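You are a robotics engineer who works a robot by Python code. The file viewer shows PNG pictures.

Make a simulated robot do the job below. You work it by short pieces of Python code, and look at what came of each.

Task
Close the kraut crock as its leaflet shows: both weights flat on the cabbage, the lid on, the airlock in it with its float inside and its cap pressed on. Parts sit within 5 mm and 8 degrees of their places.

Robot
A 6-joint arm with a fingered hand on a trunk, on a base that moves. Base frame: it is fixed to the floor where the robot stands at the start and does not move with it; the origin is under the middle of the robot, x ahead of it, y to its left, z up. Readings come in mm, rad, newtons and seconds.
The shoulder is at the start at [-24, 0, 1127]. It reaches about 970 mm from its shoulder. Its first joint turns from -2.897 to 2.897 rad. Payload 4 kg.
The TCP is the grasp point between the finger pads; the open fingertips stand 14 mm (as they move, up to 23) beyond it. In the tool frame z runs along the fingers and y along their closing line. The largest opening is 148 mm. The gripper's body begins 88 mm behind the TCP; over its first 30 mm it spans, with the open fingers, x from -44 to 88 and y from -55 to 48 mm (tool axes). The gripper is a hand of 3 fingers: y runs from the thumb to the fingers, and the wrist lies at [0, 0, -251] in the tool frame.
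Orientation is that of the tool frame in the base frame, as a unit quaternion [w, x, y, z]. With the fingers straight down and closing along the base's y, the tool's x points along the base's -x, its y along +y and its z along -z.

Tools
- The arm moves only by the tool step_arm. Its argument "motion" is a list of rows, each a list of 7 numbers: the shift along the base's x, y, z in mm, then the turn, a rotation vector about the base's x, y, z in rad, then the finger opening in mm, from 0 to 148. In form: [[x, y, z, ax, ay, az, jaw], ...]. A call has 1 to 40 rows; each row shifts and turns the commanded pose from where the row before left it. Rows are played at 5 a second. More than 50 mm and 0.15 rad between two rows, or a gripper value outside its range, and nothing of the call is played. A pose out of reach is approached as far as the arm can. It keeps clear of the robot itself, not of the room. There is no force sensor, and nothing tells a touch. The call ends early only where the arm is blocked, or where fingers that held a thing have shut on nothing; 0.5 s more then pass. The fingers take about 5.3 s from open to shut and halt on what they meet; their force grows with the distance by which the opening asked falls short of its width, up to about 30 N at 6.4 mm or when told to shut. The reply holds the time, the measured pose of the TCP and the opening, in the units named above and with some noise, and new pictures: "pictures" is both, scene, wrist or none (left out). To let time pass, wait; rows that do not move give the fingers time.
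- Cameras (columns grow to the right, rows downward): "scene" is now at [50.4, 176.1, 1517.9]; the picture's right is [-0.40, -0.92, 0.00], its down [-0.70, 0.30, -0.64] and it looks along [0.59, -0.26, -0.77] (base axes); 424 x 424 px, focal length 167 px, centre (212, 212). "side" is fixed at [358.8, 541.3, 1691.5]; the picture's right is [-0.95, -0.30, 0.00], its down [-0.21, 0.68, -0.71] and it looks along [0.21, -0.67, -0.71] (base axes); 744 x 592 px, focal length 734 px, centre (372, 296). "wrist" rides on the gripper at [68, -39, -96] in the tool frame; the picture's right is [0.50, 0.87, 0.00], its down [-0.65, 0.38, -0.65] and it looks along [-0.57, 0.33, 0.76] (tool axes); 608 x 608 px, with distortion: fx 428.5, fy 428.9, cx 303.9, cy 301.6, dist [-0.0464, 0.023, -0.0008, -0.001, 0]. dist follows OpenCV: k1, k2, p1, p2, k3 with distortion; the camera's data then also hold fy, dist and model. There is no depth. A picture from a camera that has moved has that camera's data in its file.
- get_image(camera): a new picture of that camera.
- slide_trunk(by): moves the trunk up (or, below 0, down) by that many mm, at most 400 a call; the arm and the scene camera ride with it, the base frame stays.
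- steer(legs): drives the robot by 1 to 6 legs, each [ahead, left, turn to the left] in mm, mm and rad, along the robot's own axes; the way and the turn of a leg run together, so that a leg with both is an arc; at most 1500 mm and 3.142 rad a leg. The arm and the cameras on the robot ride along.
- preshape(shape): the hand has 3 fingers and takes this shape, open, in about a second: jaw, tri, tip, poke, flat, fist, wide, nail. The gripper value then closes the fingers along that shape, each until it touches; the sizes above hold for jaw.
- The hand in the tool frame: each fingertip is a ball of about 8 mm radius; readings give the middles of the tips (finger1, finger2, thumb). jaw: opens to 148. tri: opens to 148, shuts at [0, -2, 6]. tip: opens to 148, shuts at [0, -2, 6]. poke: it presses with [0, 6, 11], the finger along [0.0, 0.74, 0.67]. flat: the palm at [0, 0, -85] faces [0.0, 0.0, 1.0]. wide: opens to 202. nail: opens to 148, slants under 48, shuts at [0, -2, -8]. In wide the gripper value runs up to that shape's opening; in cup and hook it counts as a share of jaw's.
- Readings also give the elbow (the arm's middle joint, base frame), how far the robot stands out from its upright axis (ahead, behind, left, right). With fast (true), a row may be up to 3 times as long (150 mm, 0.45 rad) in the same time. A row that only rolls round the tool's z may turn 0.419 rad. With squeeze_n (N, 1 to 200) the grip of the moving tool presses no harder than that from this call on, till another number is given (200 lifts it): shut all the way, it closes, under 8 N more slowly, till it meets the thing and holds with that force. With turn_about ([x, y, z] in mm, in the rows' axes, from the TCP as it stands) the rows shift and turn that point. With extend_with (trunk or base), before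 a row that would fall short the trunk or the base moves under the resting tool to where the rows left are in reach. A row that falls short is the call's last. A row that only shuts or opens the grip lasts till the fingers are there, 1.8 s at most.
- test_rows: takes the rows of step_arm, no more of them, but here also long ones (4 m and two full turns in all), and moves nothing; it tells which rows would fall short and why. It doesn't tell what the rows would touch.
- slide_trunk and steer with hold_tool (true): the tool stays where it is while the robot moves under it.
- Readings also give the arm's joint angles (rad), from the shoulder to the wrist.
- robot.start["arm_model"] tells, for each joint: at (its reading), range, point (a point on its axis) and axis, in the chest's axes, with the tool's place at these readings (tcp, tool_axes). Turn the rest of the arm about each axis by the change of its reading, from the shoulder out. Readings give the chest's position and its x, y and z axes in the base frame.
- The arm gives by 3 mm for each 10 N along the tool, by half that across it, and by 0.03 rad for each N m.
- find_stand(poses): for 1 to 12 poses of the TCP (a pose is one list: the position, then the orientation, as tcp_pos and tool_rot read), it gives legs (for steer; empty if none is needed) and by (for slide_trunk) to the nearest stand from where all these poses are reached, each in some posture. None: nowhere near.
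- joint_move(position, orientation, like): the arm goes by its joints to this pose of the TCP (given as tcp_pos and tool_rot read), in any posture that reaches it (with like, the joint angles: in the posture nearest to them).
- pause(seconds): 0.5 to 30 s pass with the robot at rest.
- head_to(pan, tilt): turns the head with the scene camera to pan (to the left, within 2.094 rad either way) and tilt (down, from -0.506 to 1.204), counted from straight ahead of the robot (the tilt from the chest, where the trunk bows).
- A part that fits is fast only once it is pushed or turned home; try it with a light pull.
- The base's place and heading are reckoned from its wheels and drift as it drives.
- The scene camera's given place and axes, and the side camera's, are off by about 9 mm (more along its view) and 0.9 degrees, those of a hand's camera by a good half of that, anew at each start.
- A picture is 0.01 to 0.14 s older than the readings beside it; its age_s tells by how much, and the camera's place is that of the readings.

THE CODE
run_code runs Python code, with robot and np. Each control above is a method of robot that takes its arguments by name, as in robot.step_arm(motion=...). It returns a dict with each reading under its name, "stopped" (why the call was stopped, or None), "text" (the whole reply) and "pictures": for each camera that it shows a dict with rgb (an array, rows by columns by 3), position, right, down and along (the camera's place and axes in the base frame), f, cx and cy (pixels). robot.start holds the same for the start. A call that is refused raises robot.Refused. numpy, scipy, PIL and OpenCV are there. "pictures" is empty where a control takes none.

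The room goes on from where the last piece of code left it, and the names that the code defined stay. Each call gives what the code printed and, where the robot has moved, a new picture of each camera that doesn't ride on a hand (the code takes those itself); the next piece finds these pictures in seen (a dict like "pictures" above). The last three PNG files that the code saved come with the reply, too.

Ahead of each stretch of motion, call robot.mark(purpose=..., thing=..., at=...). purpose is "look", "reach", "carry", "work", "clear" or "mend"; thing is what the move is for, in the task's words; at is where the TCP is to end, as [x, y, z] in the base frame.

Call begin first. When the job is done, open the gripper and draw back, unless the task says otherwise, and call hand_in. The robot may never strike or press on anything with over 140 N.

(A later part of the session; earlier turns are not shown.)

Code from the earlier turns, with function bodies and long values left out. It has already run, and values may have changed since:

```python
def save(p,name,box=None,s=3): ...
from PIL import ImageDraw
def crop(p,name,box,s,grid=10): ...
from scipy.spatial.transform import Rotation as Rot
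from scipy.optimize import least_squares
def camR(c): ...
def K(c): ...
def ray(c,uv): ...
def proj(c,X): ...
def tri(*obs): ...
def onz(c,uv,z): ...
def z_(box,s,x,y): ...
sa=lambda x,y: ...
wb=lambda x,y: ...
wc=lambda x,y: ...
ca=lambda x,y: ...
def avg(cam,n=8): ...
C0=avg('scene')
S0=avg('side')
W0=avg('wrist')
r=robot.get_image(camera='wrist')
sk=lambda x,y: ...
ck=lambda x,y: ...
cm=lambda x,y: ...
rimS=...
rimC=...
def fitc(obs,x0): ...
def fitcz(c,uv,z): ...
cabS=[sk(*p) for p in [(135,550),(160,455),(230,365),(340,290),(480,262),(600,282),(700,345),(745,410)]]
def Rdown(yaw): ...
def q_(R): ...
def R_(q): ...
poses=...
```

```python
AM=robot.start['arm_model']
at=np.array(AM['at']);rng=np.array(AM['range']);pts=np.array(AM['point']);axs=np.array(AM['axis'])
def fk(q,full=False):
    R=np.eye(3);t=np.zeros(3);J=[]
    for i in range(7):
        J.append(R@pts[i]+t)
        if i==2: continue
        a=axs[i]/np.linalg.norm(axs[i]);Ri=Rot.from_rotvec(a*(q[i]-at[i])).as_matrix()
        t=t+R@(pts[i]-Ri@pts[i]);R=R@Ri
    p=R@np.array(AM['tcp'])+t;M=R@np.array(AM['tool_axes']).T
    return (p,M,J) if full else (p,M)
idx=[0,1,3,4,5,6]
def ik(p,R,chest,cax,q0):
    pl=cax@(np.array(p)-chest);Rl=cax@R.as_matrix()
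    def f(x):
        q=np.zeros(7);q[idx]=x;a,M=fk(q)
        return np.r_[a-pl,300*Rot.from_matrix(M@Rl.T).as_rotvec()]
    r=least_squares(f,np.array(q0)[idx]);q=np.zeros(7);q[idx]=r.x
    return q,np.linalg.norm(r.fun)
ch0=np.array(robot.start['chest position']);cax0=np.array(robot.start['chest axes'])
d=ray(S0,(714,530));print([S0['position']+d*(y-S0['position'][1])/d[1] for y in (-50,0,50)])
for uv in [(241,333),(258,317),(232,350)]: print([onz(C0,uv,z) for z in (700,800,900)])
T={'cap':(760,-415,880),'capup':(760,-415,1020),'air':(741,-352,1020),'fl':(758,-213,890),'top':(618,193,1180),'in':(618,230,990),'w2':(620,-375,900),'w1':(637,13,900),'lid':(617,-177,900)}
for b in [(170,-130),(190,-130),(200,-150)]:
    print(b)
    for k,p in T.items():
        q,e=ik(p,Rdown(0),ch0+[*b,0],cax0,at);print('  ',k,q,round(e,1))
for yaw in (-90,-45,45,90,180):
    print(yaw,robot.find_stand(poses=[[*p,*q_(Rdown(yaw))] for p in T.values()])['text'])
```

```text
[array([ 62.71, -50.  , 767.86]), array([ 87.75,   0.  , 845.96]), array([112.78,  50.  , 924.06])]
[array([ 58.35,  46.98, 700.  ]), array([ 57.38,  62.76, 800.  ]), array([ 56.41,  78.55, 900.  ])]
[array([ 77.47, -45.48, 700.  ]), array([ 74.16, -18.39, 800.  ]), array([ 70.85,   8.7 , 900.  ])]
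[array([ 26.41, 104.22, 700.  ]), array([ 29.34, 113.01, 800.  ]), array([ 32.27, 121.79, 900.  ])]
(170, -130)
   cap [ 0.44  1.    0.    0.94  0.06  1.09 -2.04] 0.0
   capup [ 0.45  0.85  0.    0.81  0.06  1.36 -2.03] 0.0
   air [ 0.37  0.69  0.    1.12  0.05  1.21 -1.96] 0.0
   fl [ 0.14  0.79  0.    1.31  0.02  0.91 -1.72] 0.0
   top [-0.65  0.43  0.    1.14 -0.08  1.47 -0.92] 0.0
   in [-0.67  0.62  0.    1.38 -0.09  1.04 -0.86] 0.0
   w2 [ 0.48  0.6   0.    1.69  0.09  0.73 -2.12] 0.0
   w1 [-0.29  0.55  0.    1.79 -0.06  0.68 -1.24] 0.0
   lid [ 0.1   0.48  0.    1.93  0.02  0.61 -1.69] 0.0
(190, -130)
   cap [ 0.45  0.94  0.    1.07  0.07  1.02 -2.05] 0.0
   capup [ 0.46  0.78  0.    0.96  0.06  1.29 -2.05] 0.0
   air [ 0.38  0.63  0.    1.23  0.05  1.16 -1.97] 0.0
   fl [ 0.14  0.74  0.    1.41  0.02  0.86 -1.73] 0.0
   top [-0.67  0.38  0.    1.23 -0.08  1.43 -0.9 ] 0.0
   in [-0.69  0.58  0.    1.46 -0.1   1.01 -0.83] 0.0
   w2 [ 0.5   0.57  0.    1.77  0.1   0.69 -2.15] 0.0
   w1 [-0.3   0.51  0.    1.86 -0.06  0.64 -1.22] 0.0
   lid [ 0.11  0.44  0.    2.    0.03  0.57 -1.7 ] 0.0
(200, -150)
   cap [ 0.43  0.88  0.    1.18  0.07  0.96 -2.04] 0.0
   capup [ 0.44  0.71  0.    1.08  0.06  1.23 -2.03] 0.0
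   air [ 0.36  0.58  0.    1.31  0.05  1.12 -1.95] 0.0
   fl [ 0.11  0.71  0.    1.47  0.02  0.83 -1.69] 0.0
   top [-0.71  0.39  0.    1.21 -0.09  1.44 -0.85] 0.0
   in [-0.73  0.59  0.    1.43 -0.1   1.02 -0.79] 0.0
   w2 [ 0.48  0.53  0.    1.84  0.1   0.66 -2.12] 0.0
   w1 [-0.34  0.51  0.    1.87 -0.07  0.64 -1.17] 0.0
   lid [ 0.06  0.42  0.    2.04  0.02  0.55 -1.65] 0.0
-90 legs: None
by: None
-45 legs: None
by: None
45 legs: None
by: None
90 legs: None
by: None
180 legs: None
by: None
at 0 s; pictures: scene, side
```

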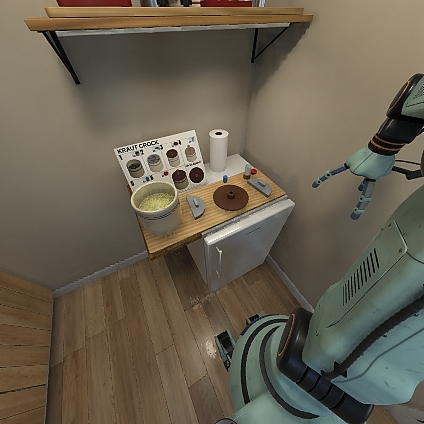

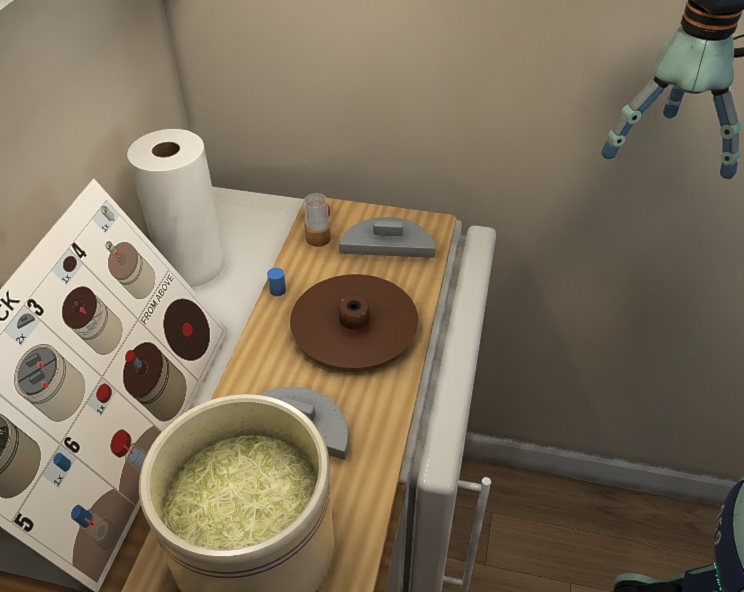

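```python
for k,p in T.items():
    print(k,robot.find_stand(poses=[[*p,*q_(Rdown(0))]])['text'].replace('\n',' '))
for ks in [('cap','in'),('cap','top'),('air','top'),('fl','top'),('w2','top','in'),('lid','top')]:
    print(ks,robot.find_stand(poses=[[*T[k],*q_(Rdown(0))] for k in ks])['text'].replace('\n',' '))
p0=np.array(robot.start['tcp_pos'])
for k,p in T.items():
    d=np.array(p)-[180,-110,0]-p0
    print(k,robot.test_rows(motion=[[*d,0,0,0,148]])['text'].replace('\n',' '))
```

```text
cap legs: [[150.0, -300.0, 0.0]] by: 0.0
capup legs: [[150.0, -300.0, 0.0]] by: 0.0
air legs: [[150.0, -300.0, 0.0]] by: 0.0
fl legs: [[150.0, -300.0, 0.0]] by: 0.0
top legs: [[150.0, 225.0, 0.0]] by: 0.0
in legs: [[75.0, 150.0, 0.0]] by: 0.0
w2 legs: [[75.0, -300.0, 0.0]] by: 0.0
w1 legs: [[75.0, 0.0, 0.0]] by: 0.0
lid legs: [[75.0, -75.0, 0.0]] by: 0.0
('cap', 'in') legs: None by: None
('cap', 'top') legs: None by: None
('air', 'top') legs: None by: None
('fl', 'top') legs: [[600.0, 375.0, 0.0]] by: -200.0
('w2', 'top', 'in') legs: [[75.0, 0.0, 0.0]] by: 0.0
('lid', 'top') legs: [[150.0, 225.0, 0.0]] by: 0.0
cap every row is in reach fingertips at the last pose, as now bent (base frame): [[509.0, -264.0, 874.0], [651.0, -264.0, 874.0], [580.0, -387.0, 874.0]]
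capup every row is in reach fingertips at the last pose, as now bent (base frame): [[509.0, -264.0, 1014.0], [651.0, -264.0, 1014.0], [580.0, -387.0, 1014.0]]
air every row is in reach fingertips at the last pose, as now bent (base frame): [[490.0, -201.0, 1014.0], [632.0, -201.0, 1014.0], [561.0, -324.0, 1014.0]]
fl every row is in reach fingertips at the last pose, as now bent (base frame): [[507.0, -62.0, 884.0], [649.0, -62.0, 884.0], [578.0, -185.0, 884.0]]
top every row is in reach fingertips at the last pose, as now bent (base frame): [[367.0, 344.0, 1174.0], [509.0, 344.0, 1174.0], [438.0, 221.0, 1174.0]]
in every row is in reach fingertips at the last pose, as now bent (base frame): [[367.0, 381.0, 984.0], [509.0, 381.0, 984.0], [438.0, 258.0, 984.0]]
w2 every row is in reach fingertips at the last pose, as now bent (base frame): [[369.0, -224.0, 894.0], [511.0, -224.0, 894.0], [440.0, -347.0, 894.0]]
w1 every row is in reach fingertips at the last pose, as now bent (base frame): [[386.0, 164.0, 894.0], [528.0, 164.0, 894.0], [457.0, 41.0, 894.0]]
lid every row is in reach fingertips at the last pose, as now bent (base frame): [[366.0, -26.0, 894.0], [508.0, -26.0, 894.0], [437.0, -149.0, 894.0]]
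at 0 s; pictures: scene, side
```

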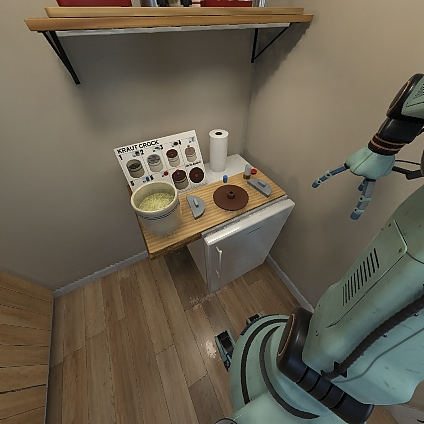

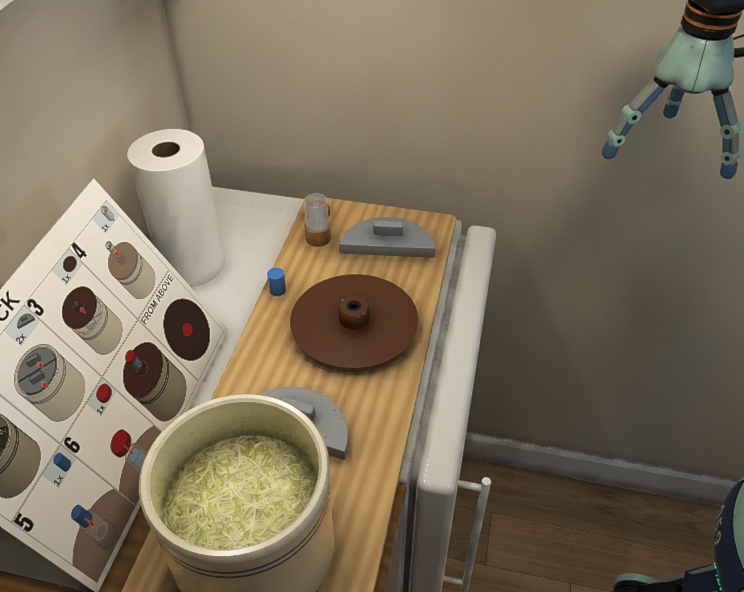

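```python
print(onz(S0,[(560,475),(721,505),(467,456)],0))
print(onz(W0,[(283/1.5,2/1.5),(258/1.5,108/1.5)],0))
for b in [(185,-95)]:
    for k,p in {**T,'caphi':(755,-415,1060)}.items():
        d=np.array(p)-[*b,0]-p0
        print(k,robot.test_rows(motion=[[*d,0,0,0,148]])['text'][:40].replace('\n',' '), ik(p,Rdown(0),ch0+[*b,0],cax0,at))
```

```text
[[ 199.05 -581.91    0.  ]
 [-201.09 -618.35    0.  ]
 [ 443.48 -564.82    0.  ]]
[[ 416.04 -564.64    0.  ]
 [ 588.75 -548.16    0.  ]]
cap every row is in reach fingertips at the  (array([ 0.5 ,  1.01,  0.  ,  0.92,  0.07,  1.1 , -2.09]), np.float64(2.6502713627854595e-13))
capup every row is in reach fingertips at the  (array([ 0.51,  0.87,  0.  ,  0.79,  0.06,  1.37, -2.09]), np.float64(2.5536966316929383e-13))
air every row is in reach fingertips at the  (array([ 0.43,  0.69,  0.  ,  1.12,  0.06,  1.21, -2.02]), np.float64(2.9925345361203165e-13))
fl every row is in reach fingertips at the  (array([ 0.2 ,  0.77,  0.  ,  1.36,  0.03,  0.89, -1.79]), np.float64(2.6487666776101876e-13))
top every row is in reach fingertips at the  (array([-0.61,  0.33,  0.  ,  1.3 , -0.08,  1.41, -0.95]), np.float64(2.7970697185696893e-13))
in every row is in reach fingertips at the  (array([-0.64,  0.53,  0.  ,  1.53, -0.09,  0.97, -0.88]), np.float64(1.8457064504561085e-13))
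w2 every row is in reach fingertips at the  (array([ 0.56,  0.62,  0.  ,  1.68,  0.1 ,  0.74, -2.2 ]), np.float64(2.5205539713273876e-13))
w1 every row is in reach fingertips at the  (array([-0.23,  0.5 ,  0.  ,  1.87, -0.05,  0.64, -1.31]), np.float64(4.973446146266209e-13))
lid every row is in reach fingertips at the  (array([ 0.18,  0.46,  0.  ,  1.96,  0.04,  0.59, -1.79]), np.float64(5.1342801473536876e-12))
caphi every row is in reach fingertips at the  (array([ 0.52,  0.84,  0.  ,  0.74,  0.06,  1.45, -2.09]), np.float64(1.850484961127494e-13))
at 0 s; pictures: scene, side
```

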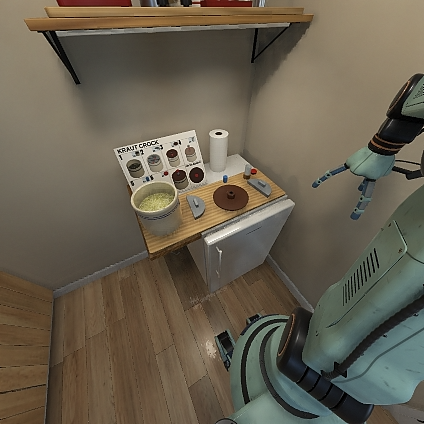

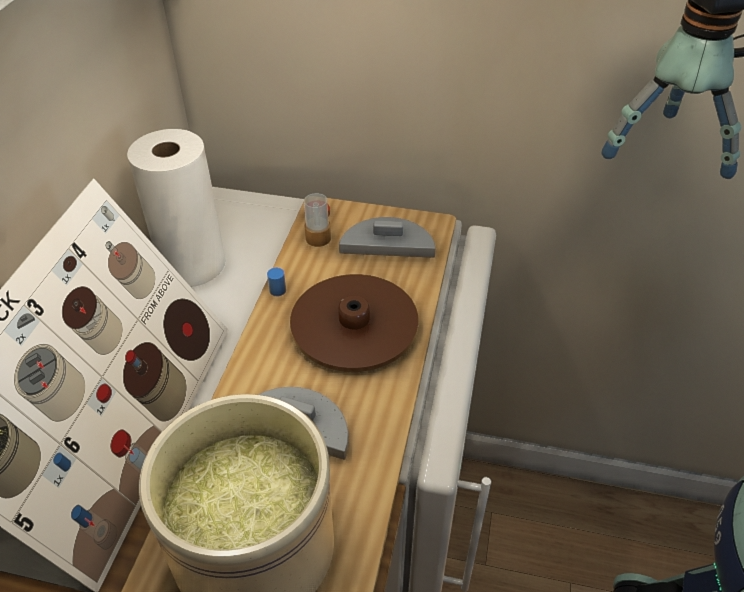

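```python
LOG=[]
def show(r):
    print({k:r.get(k) for k in('stopped','clock','tcp_pos','tool_rot','width','fingertips','joint angles','robot x, y, heading','chest position')})
def snap(r,name,cams=('wrist','side','scene')):
    o={'name':name,'r':{k:v for k,v in r.items() if k!='pictures'}}
    for c in cams:o[c]=robot.get_image(camera=c)['pictures'][c]
    LOG.append(o);V[name]=o;return o
V={}
V['s0']={'name':'s0','r':{k:v for k,v in robot.start.items() if k!='pictures'},'wrist':W0,'side':S0,'scene':C0}
robot.mark(purpose='reach',thing='first weight',at=[427,-427,1164])
r=robot.steer(legs=[[190,-85,0]]);print(r['text'])
o=snap(r,'s1');save(o['wrist'],'a.png',None,1.6)
```

```text
clock: 7.7
tcp_pos: [370.4, -401.6, 1165.5]
tool_rot: [0.0, -0.001, 1.0, 0.0]
width: 148.1
shape: jaw
fingertips: [[71.2, 41.1, 6.5], [-71.0, 40.9, 5.7], [-0.8, -81.9, 6.1]]
joint angles: [0.998, 0.07, 0.0, 1.759, 0.117, 1.243, -2.604]
elbow: [193.4, -115.2, 1487.9]
trunk travel left (down, up): [-276.0, 40.0]
robot x, y, heading: [131.5, -57.9, 0.001]
stands out: [320.0, 276.0, 356.0, 433.0]
chest position: [80.0, -58.4, 1131.1]
chest axes: [[0.9913, 0.0026, -0.1314], [-0.0026, 1.0, -0.0001], [0.1314, 0.0004, 0.9913]]
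head pan, tilt: [-0.41, 0.873]
stopped in leg 1: the robot was blocked; the commanded pose is now the measured one
at 8 s; pictures: scene, side, a.png
```

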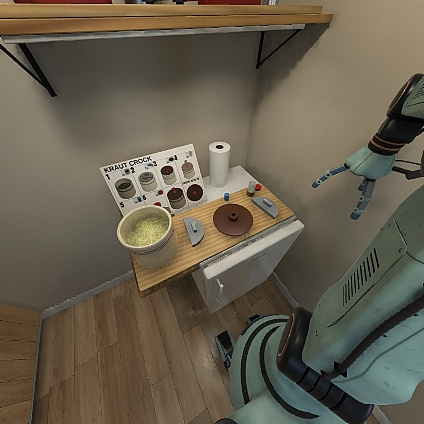

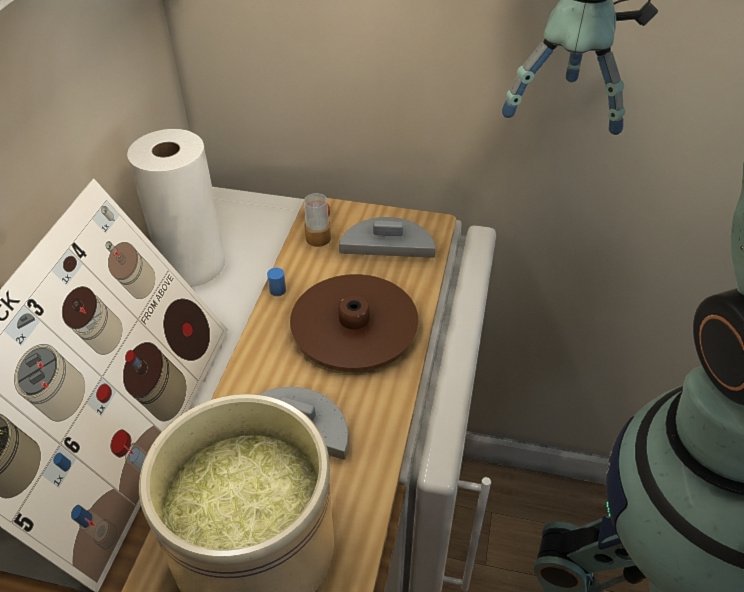

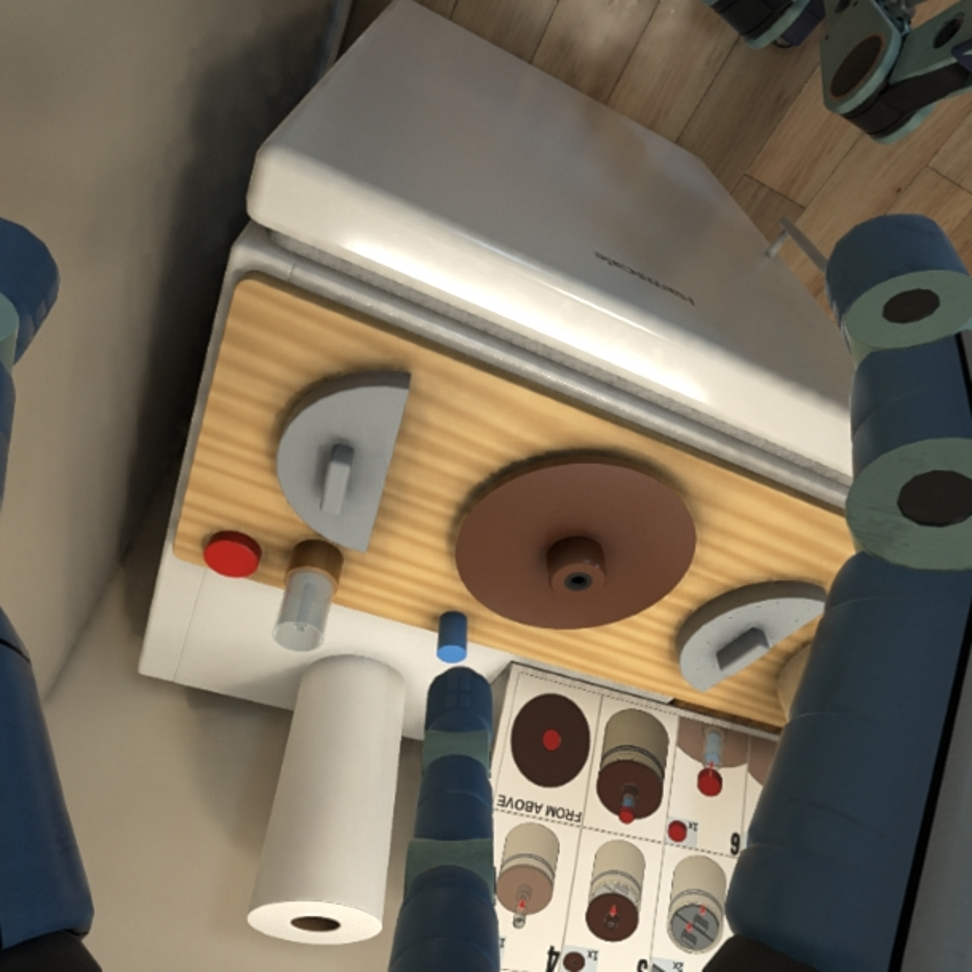

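```python
W1=V['s1']['wrist']
g=lambda x,y:(x/1.6-.5,y/1.6-.5)
for n,a,b,z in [('lid',wc(313,384),g(577.5,581),909),('float',wb(836,811),g(451.5,653),903),('w2n',wb(596,141),g(409,390),888),('w2f',wb(554,543),g(366,554),888)]:
    print(n,onz(W0,a,z),onz(W1,b,z))
D=np.abs(V['s1']['side']['rgb'].astype(int)-S0['rgb']).max(2); save(np.clip(D*6,0,255),'a.png',None,1.3)
p1=np.array(r['tcp_pos'])
for k,p in T.items():
    d=np.array(p)-p1
    print(k,robot.test_rows(motion=[[*d,0,0,0,148]])['text'].replace('\n',' ')[:400])
save(V['s1']['scene'],'b.png',None,2.5)
```

```text
lid [ 623.61 -177.39  909.  ] [ 617.65 -178.25  909.  ]
float [ 764.66 -213.29  903.  ] [ 757.03 -214.43  903.  ]
w2n [ 542.82 -362.46  888.  ] [ 538.8 -362.9  888. ]
w2f [ 697.52 -326.74  888.  ] [ 693.77 -325.44  888.  ]
cap would fall short: row 1 (row 1: the arm is stretched; short by 24.0 mm and 0.0 rad; no clear posture reaches the last pose from here; it does with the base 100.0 mm ahead and 0.0 to the left; it does with the tool turned by [0.0, -0.524, 0.0] rad about the base axes; with extend_with the robot looks for a place from which the rows are in reach) fingertips at the last pose, as now bent (base frame)
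capup would fall short: row 1 (row 1: the arm is stretched; short by 43.0 mm and 0.0 rad; no clear posture reaches the last pose from here; it does with the base 100.0 mm ahead and 0.0 to the left; it does with the tool turned by [0.0, -0.524, 0.0] rad about the base axes; with extend_with the robot looks for a place from which the rows are in reach) fingertips at the last pose, as now bent (base frame)
air every row is in reach fingertips at the last pose, as now bent (base frame): [[670.0, -311.0, 1013.0], [812.0, -311.0, 1013.0], [741.0, -434.0, 1013.0]]
fl every row is in reach fingertips at the last pose, as now bent (base frame): [[687.0, -172.0, 883.0], [829.0, -172.0, 883.0], [758.0, -295.0, 883.0]]
top every row is in reach fingertips at the last pose, as now bent (base frame): [[547.0, 234.0, 1173.0], [689.0, 234.0, 1173.0], [618.0, 111.0, 1173.0]]
in every row is in reach fingertips at the last pose, as now bent (base frame): [[547.0, 271.0, 983.0], [689.0, 271.0, 983.0], [618.0, 148.0, 983.0]]
w2 every row is in reach fingertips at the last pose, as now bent (base frame): [[549.0, -334.0, 893.0], [691.0, -334.0, 893.0], [620.0, -457.0, 893.0]]
w1 every row is in reach fingertips at the last pose, as now bent (base frame): [[566.0, 54.0, 893.0], [708.0, 54.0, 893.0], [637.0, -69.0, 893.0]]
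lid every row is in reach fingertips at the last pose, as now bent (base frame): [[546.0, -136.0, 893.0], [688.0, -136.0, 893.0], [617.0, -259.0, 893.0]]
at 8 s; pictures: scene, side, a.png, b.png
```

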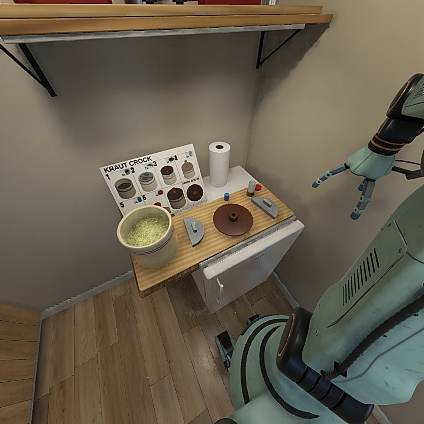

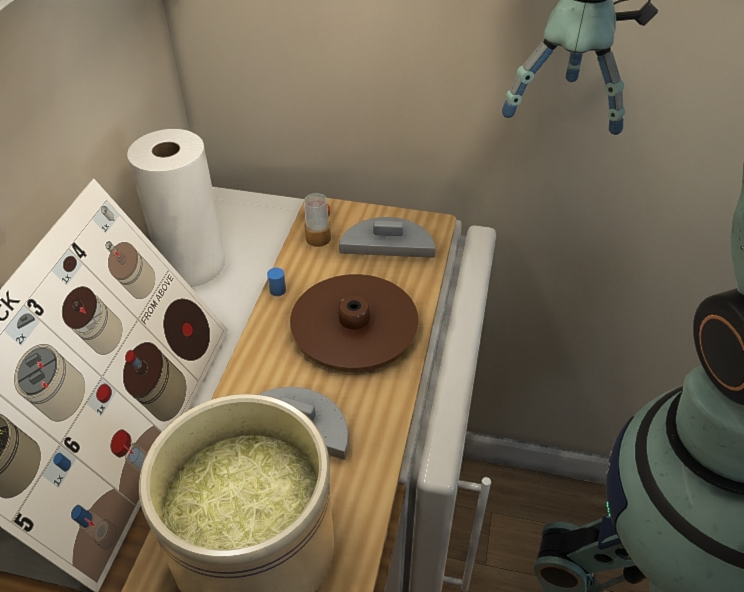

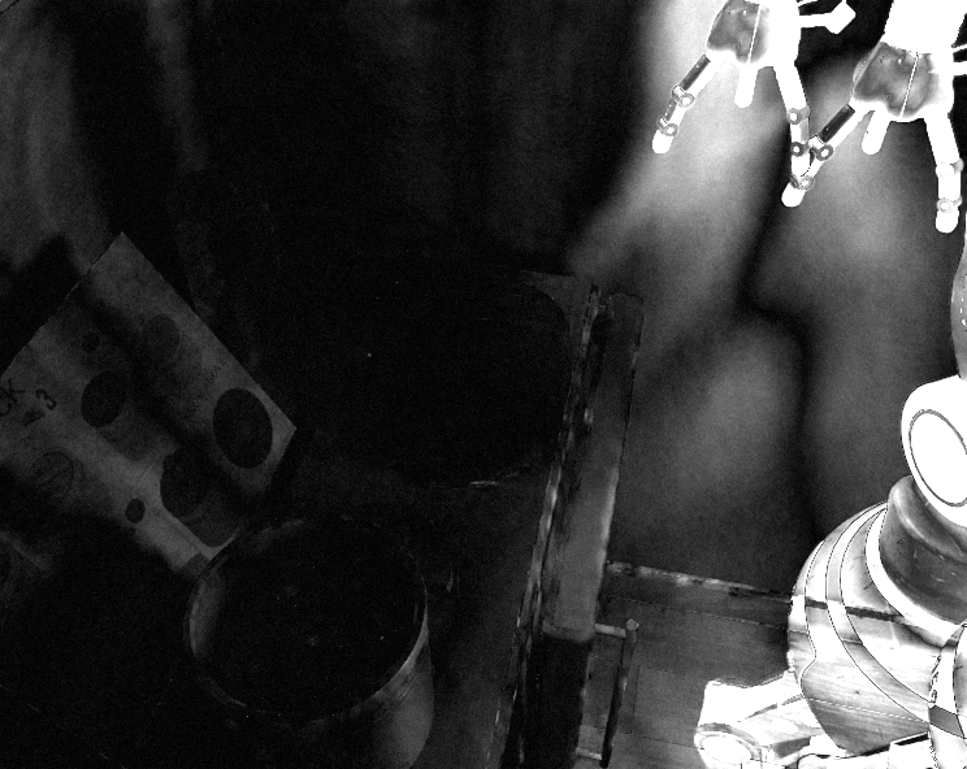

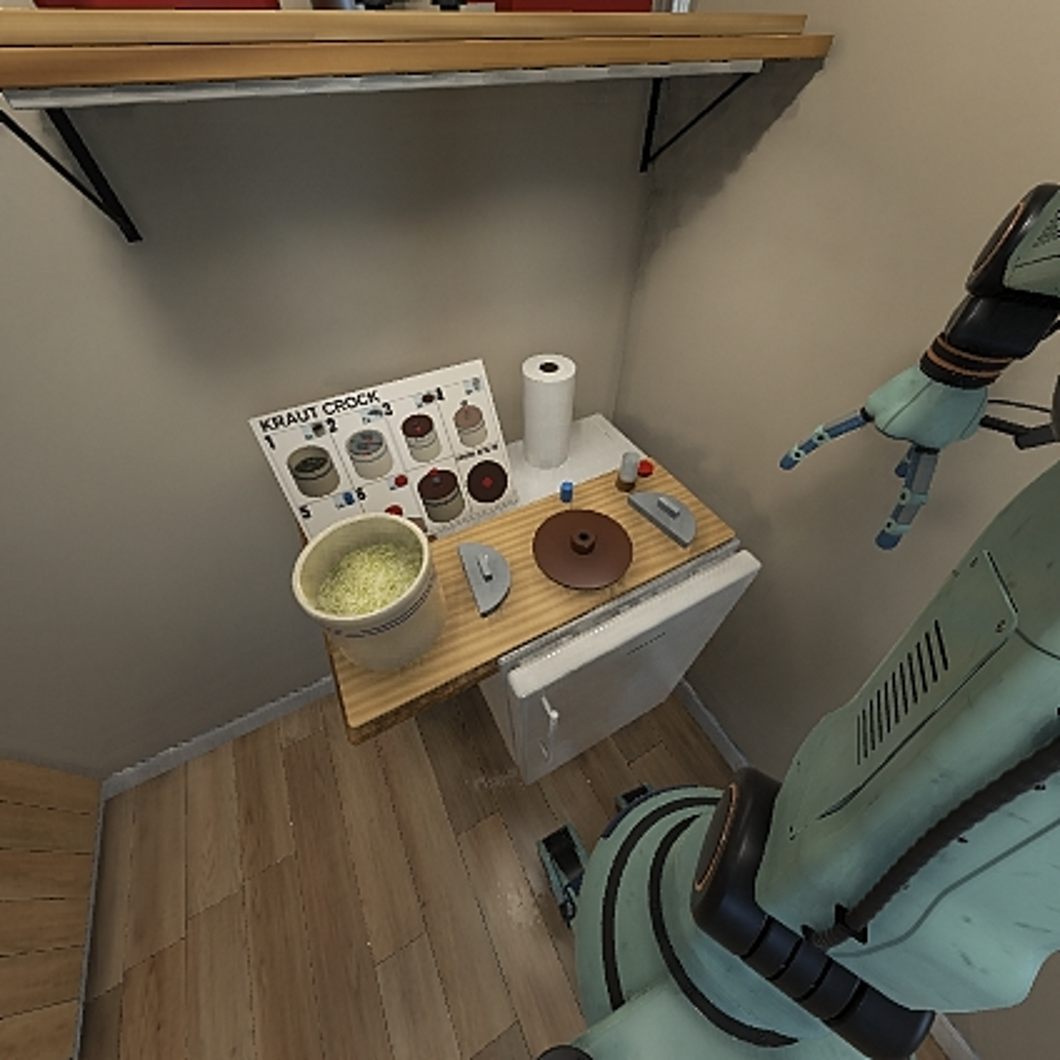

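```python
C1=V['s1']['scene']
print('shelf corner',tri((C0,(313,15)),(C1,(333,14.4))))
print('lamp left',tri((C0,(55,32)),(C1,(2,38))),'lamp right',tri((C0,(289,23)),(C1,(304,24.5))))
print('leaflet top left',tri((C0,ca(66,196)),(C1,(249/2.5-.5,418/2.5-.5))))
cmd={'p':p1.copy(),'R':R_(r['tool_rot']),'j':148.}
from scipy.ndimage import gaussian_filter1d
from scipy.spatial.transform import Slerp
def plan(way,v=40,w=0.12,blend=25,acc=3):
    """way: list of (pos,R or None,jaw or None[,speed]); rounded corners, eased ends"""
    P=[cmd['p']];Rs=[cmd['R']];J=[cmd['j']];Tm=[0]
    for x in way:
        p,R,j=x[:3];vv=x[3] if len(x)>3 else v
        P.append(np.array(p,float));Rs.append(Rs[-1] if R is None else R);J.append(J[-1] if j is None else j)
        Tm.append(Tm[-1]+max(np.linalg.norm(P[-1]-P[-2])/vv,(Rs[-1]*Rs[-2].inv()).magnitude()/w,1e-3))
    Tt=Tm[-1];P=np.array(P)
    a=min(acc,Tt);n=int(np.ceil(Tt+a));a=n-Tt
    sl=Slerp(Tm,Rot.concatenate(Rs));rows=[];pp=cmd['p'];RR=cmd['R'];path=[]
    for i in range(1,n+1):
        ts=np.clip(np.linspace(i-a,i,41),0,Tt)
        p=np.array([np.interp(ts,Tm,P[:,k]).mean() for k in range(3)]);R=sl(ts).mean()
        j=float(np.interp(min(i,Tt),Tm,J))
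        rows.append([*map(float,p-pp),*map(float,(R*RR.inv()).as_rotvec()),j]);pp=p;RR=R;path.append(p)
    return rows,np.array(path),(P[-1],Rs[-1],J[-1])
def go(way,name=None,sq=None,**kw):
    global r
    rows,path,end=plan(way,**kw)
    ex={} if sq is None else {'squeeze_n':sq}
    for i in range(0,len(rows),40):
        r=robot.step_arm(motion=rows[i:i+40],**ex)
        if r['stopped']:break
    cmd['p'],cmd['R'],cmd['j']=end
    if r['stopped']:
        print('STOPPED',r['text']);cmd['p']=np.array(r['tcp_pos']);cmd['R']=R_(r['tool_rot'])
    print(len(rows),'rows; cmd',cmd['p'],'err',np.array(r['tcp_pos'])-cmd['p'],'rot err deg',np.degrees((R_(r['tool_rot'])*cmd['R'].inv()).as_rotvec()));show(r)
    if name:return snap(r,name)
def grip(j,sq=None,n=1,name=None):
    global r
    ex={} if sq is None else {'squeeze_n':sq}
    r=robot.step_arm(motion=[[0,0,0,0,0,0,j]]*n,**ex);cmd['j']=j
    if r['stopped']:print(r['text'])
    show(r)
    if name:return snap(r,name)
print(plan([((530,-140,1110),Rdown(0),90)])[1])
```

```text
shelf corner (array([ 741.96, -511.24, 1513.89]), array([0.58, 0.58]))
lamp left (array([ 688.43,  278.86, 1490.65]), array([0.09, 0.09])) lamp right (array([ 760.78, -429.53, 1495.1 ]), array([0.03, 0.03]))
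leaflet top left (array([ 904.03,  311.81, 1110.16]), array([0.36, 0.36]))
[[ 373.77 -396.08 1164.33]
 [ 383.35 -380.38 1161.  ]
 [ 399.15 -354.47 1155.5 ]
 [ 419.45 -321.2  1148.44]
 [ 439.95 -287.6  1141.31]
 [ 460.45 -254.   1134.19]
 [ 480.95 -220.4  1127.06]
 [ 501.25 -187.13 1120.  ]
 [ 517.05 -161.22 1114.5 ]
 [ 526.63 -145.52 1111.17]
 [ 530.   -140.   1110.  ]]
at 8 s; pictures: none, as the robot has not moved
```

```python
robot.mark(purpose='reach',thing='first weight',at=[634,17,902])
o=go([((530,-140,1110),Rdown(0),90)],'s2')
save(o['wrist'],'a.png',None,1.6)
```

```text
11 rows; cmd [ 530. -140. 1110.] err [-1.2  2.   0. ] rot err deg [0.   0.   0.11]
{'stopped': None, 'clock': 10.4, 'tcp_pos': [528.8, -138.0, 1110.0], 'tool_rot': [0.0, -0.001, 1.0, 0.0], 'width': 88.9, 'fingertips': [[45.0, 26.2, 6.1], [-45.9, 26.6, 6.1], [0.0, -51.2, 6.2]], 'joint angles': [0.206, 0.052, 0.0, 1.878, 0.03, 1.082, -1.787], 'robot x, y, heading': [131.7, -57.7, 0.001], 'chest position': [79.4, -59.1, 1131.1]}
at 10 s; pictures: scene, side, a.png
```

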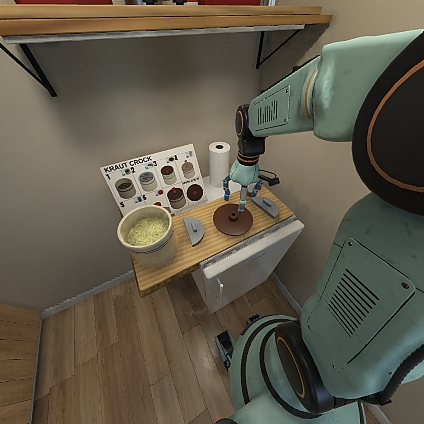

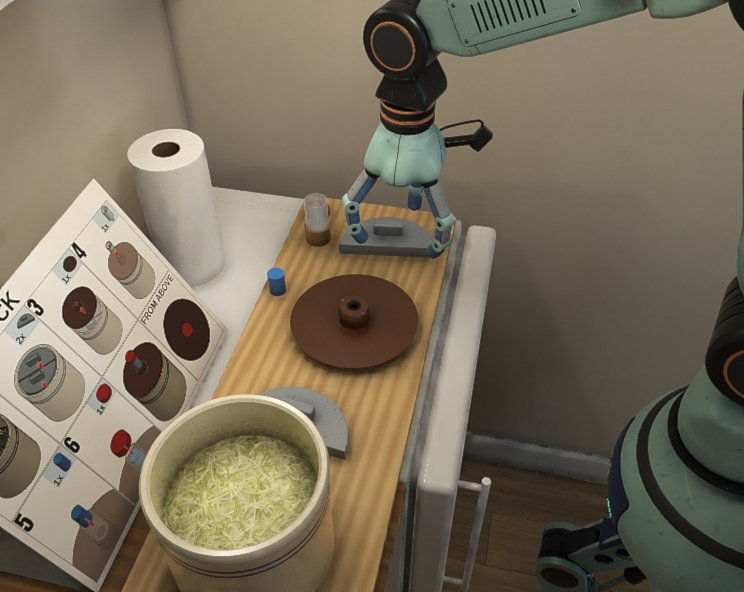

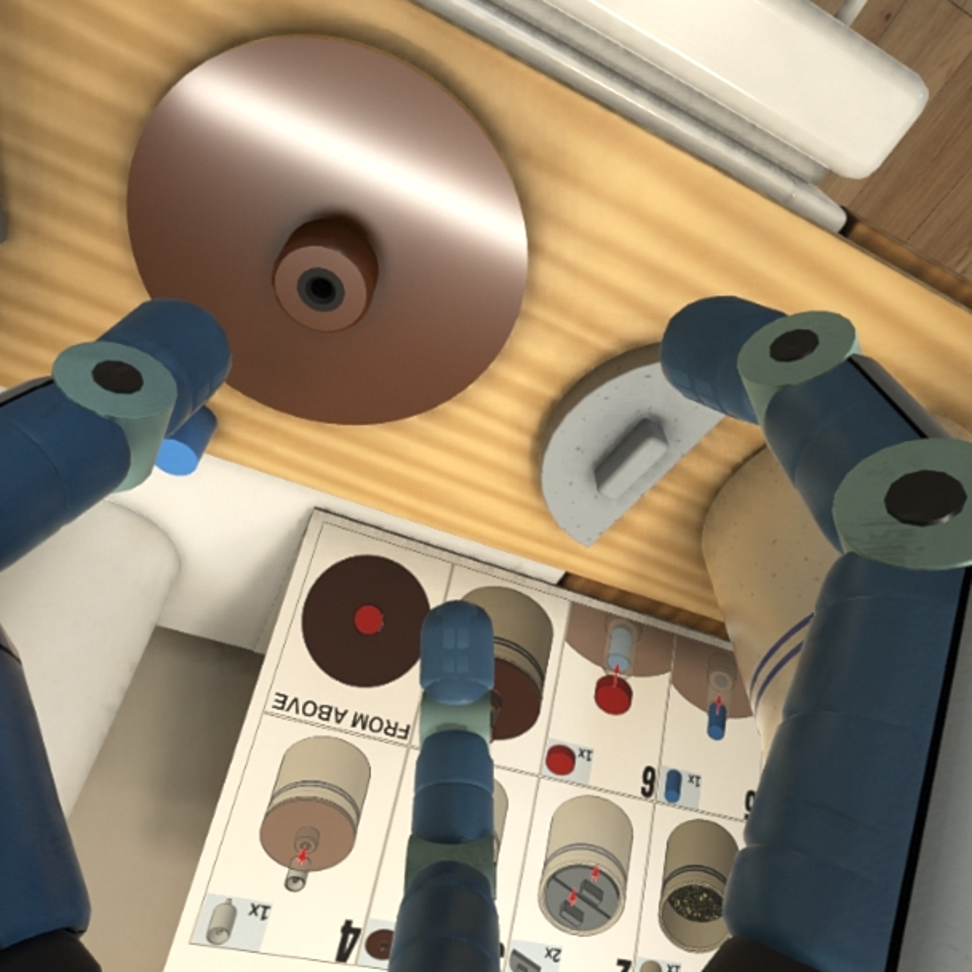

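```python
W2=V['s2']['wrist']
im=crop(W2,'a.png',(100,310,490,608),3,0).rotate(180);im.save('a.png')
crop(W2,'b.png',(320,200,480,360),6)
crop(V['s2']['side'],'c.png',(320,100,510,270),5)
```

```text
at 10 s; pictures: a.png, b.png, c.png
```

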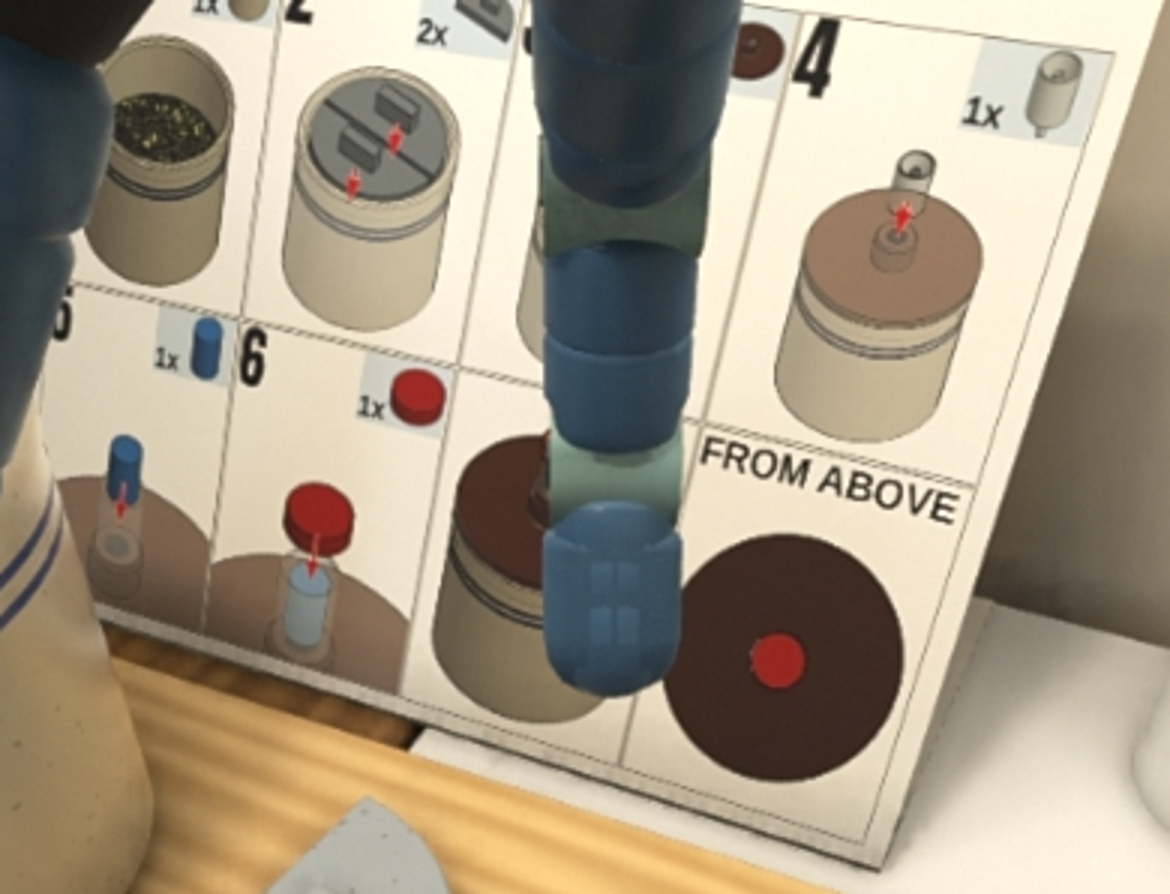

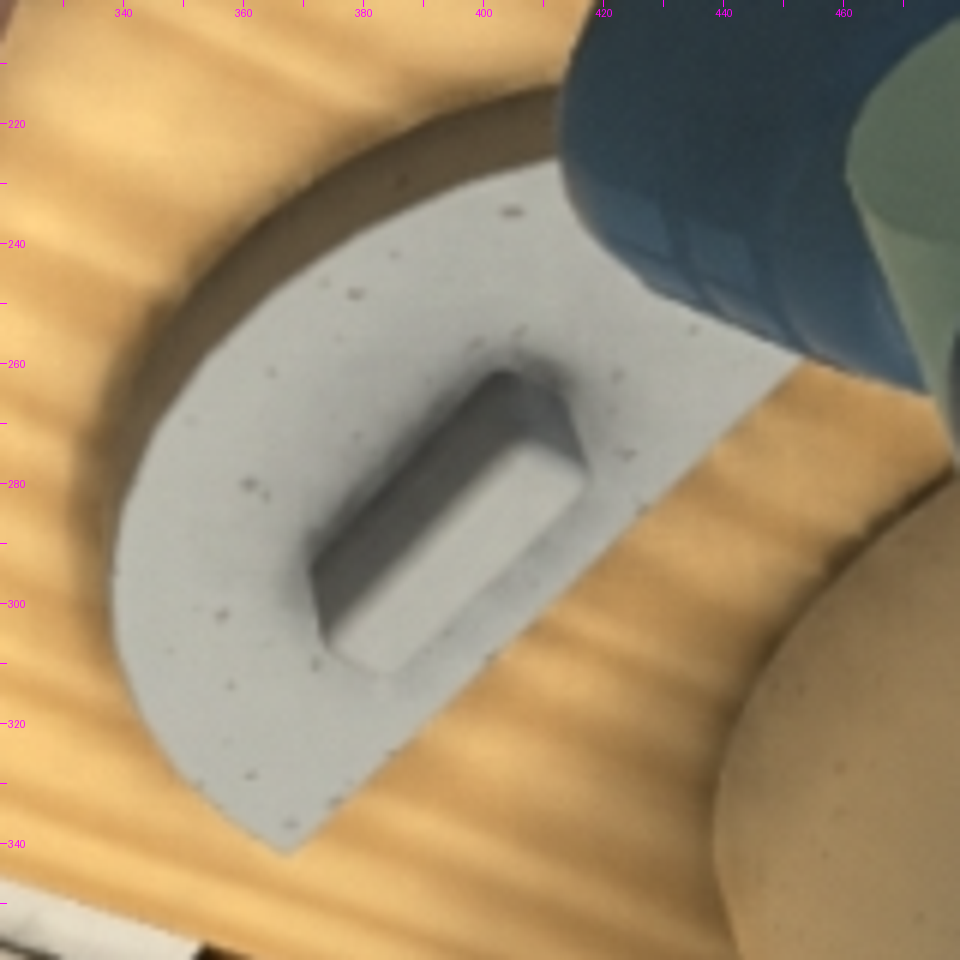

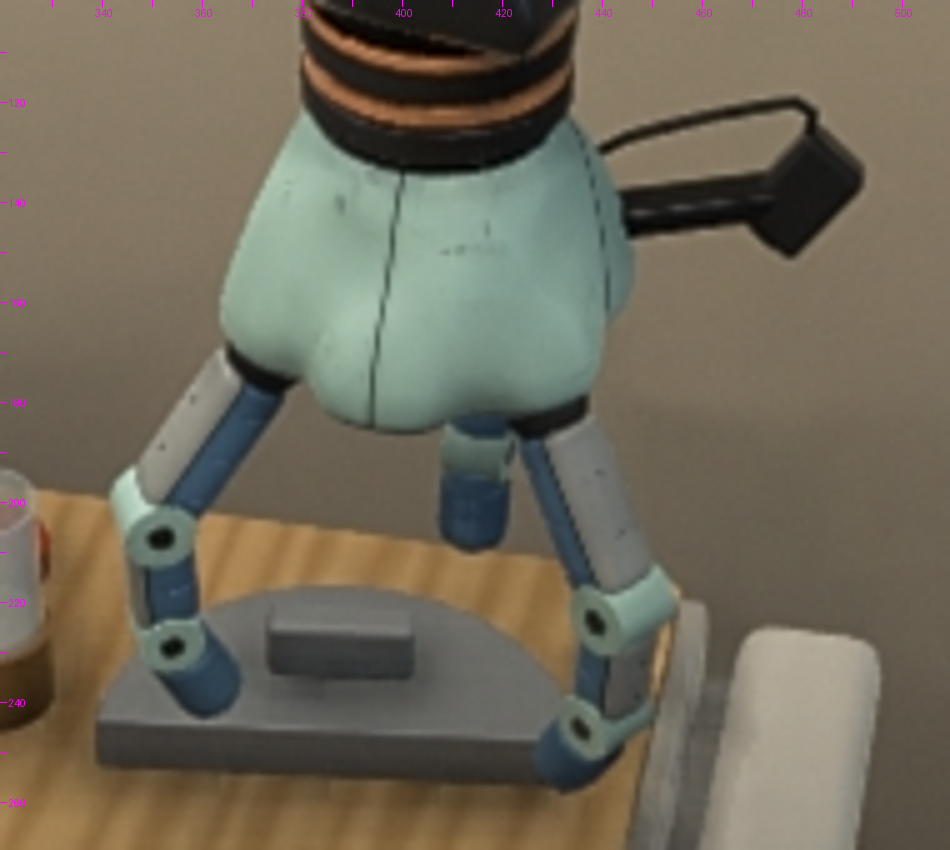

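```python
g2=lambda x,y:z_((320,200),6,x,y)
print(onz(W2,[g2(326,646),g2(530,438),g2(591,475),g2(385,682)],908))
print(onz(W2,[g2(288,858),g2(803,362)],888))
print(tri((W2,g(322,290.5)),(W1,g(577.5,581))),tri((W2,g(177,456)),(W1,g(451.5,653))),tri((W2,g2(288,858)),(W1,g(704,692))))
o=go([((610,-20,1050),None,62),((630,12,975),Rdown(-1.5),50)],'s3')
save(o['wrist'],'a.png',None,1.6)
```

```text
[[657.61   9.79 908.  ]
 [610.21  11.57 908.  ]
 [611.    23.64 908.  ]
 [659.07  22.28 908.  ]]
[[714.94  46.53 888.  ]
 [588.    51.11 888.  ]]
(array([ 622.56, -174.51,  903.97]), array([0.35, 0.35])) (array([ 764.95, -210.38,  896.59]), array([0.14, 0.14])) (array([720.34,  52.63, 879.66]), array([1.11, 1.11]))
10 rows; cmd [630.  12. 975.] err [ 0.6  0.4 -2.3] rot err deg [-0.11  0.12  0.12]
{'stopped': None, 'clock': 12.8, 'tcp_pos': [630.6, 12.4, 972.7], 'tool_rot': [-0.001, 0.012, 1.0, -0.001], 'width': 49.2, 'fingertips': [[28.2, 16.2, 5.8], [-28.0, 15.4, 6.5], [0.1, -32.6, 6.2]], 'joint angles': [-0.14, 0.456, 0.0, 1.689, -0.026, 0.869, -1.389], 'robot x, y, heading': [131.7, -57.7, 0.001], 'chest position': [79.4, -59.0, 1131.1]}
at 13 s; pictures: scene, side, a.png
```

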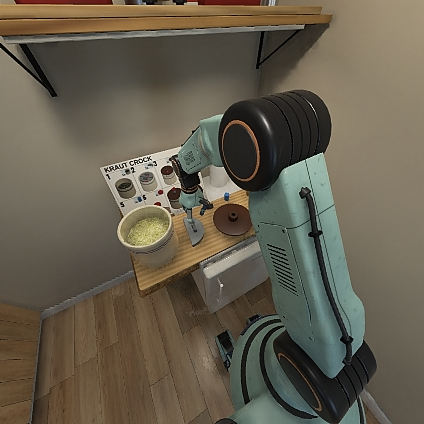

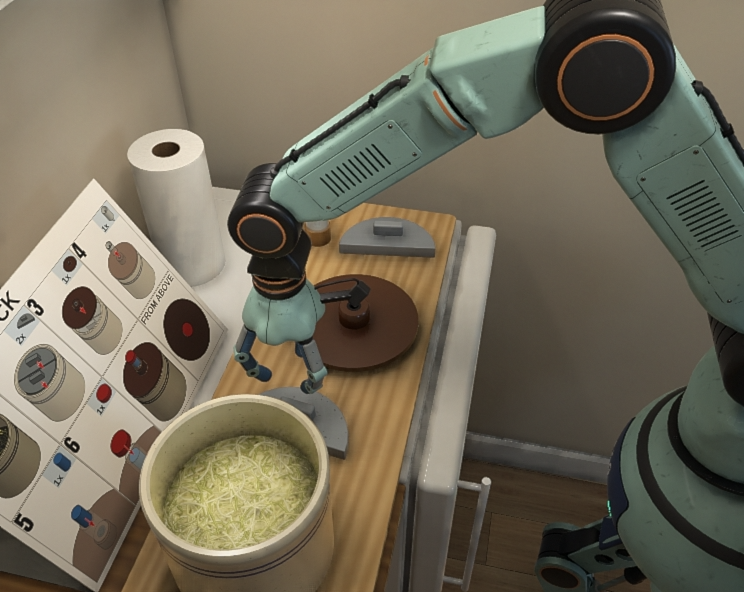

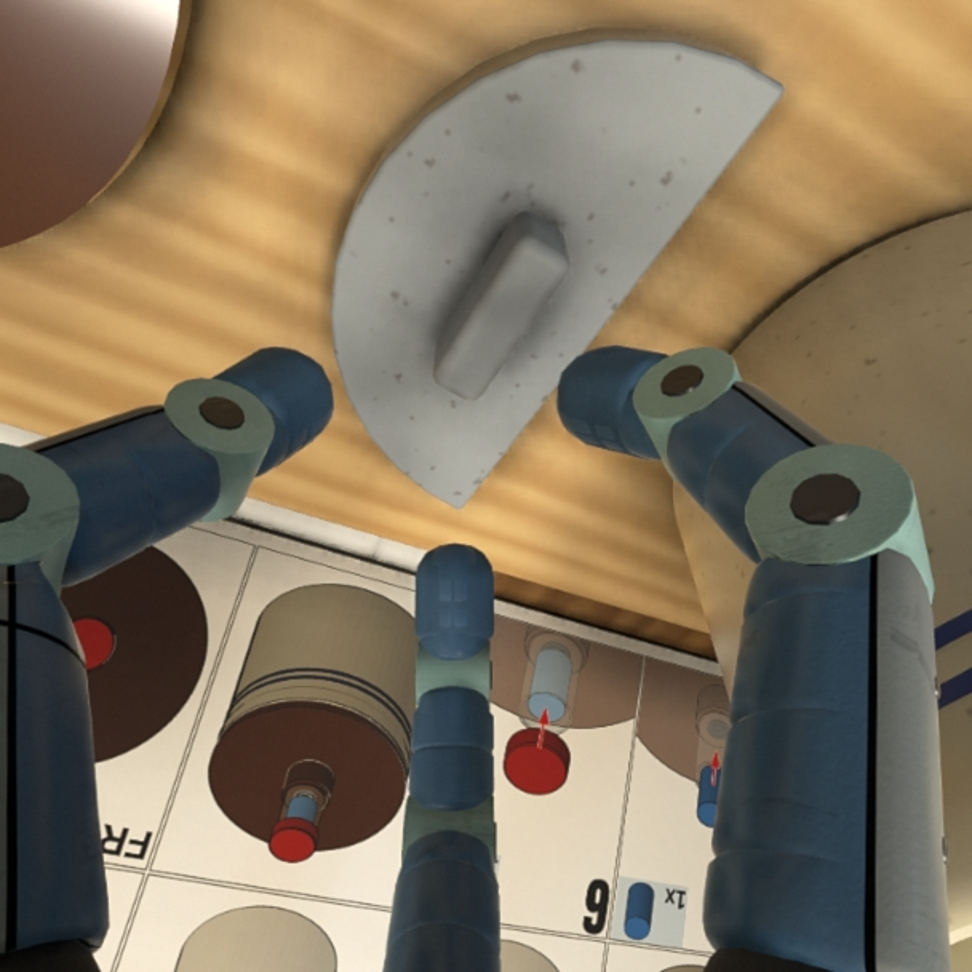

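```python
W3=V['s3']['wrist']
def toolpose(o): return np.array(o['r']['tcp_pos']),R_(o['r']['tool_rot'])
for n in('s0','s1','s2','s3'):
    p,R=toolpose(V[n]);c=V[n]['wrist'];print(R.inv().apply(c['position']-p),(R.as_matrix().T@camR(c)).T.ravel()*100)
def sph(c,X,rad,n=60):
    d=np.array(X)-c['position'];L=np.linalg.norm(d);d/=L
    a=np.cross(d,[.1,.2,1]);a/=np.linalg.norm(a);b=np.cross(d,a);t=np.linspace(0,2*np.pi,n)
    return X-d*rad*rad/L+rad*np.sqrt(1-rad*rad/L/L)*(np.outer(np.cos(t),a)+np.outer(np.sin(t),b))
def circ(X,rad,n=120,R=None):
    t=np.linspace(0,2*np.pi,n);Q=np.c_[rad*np.cos(t),rad*np.sin(t),0*t]
    return np.array(X)+(Q if R is None else R.apply(Q))
def over(c,name,box,s,curves,grid=10,dots=True):
    im=crop(c,name,box,s,grid);d=ImageDraw.Draw(im);cols=[(255,0,0),(0,255,0),(0,255,255),(255,255,0),(255,0,255),(255,255,255)]
    for i,Q in enumerate(curves):
        u=(proj(c,np.array(Q).reshape(-1,3))+.5-box[:2])*s
        for x,y in u:d.ellipse([x-1,y-1,x+1,y+1],fill=cols[i%6])
    im.save(name)
def tips(o):
    p,R=toolpose(o);return p+R.apply(o['r']['fingertips'])
over(W3,'a.png',(130,200,430,430),4,[sph(W3,t,8) for t in tips(V['s3'])])
over(W2,'b.png',(40,170,520,470),2.6,[sph(W2,t,8) for t in tips(V['s2'])])
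crop(W3,'c.png',(195,5,505,330),3.5)
```

```text
[ 67.58 -38.96 -96.1 ] [ 49.71  86.77   0.03 -65.47  37.53 -65.62 -56.94  32.6   75.46]
[ 66.58 -39.47 -94.6 ] [ 50.01  86.6    0.   -65.51  37.83 -65.4  -56.64  32.7   75.65]
[ 66.28 -40.17 -94.9 ] [ 50.01  86.6    0.   -65.56  37.86 -65.34 -56.58  32.67  75.7 ]
[ 68.09 -38.74 -96.79] [ 50.22  86.47  -0.06 -65.51  38.   -65.3  -56.45  32.84  75.73]
at 13 s; pictures: a.png, b.png, c.png
```

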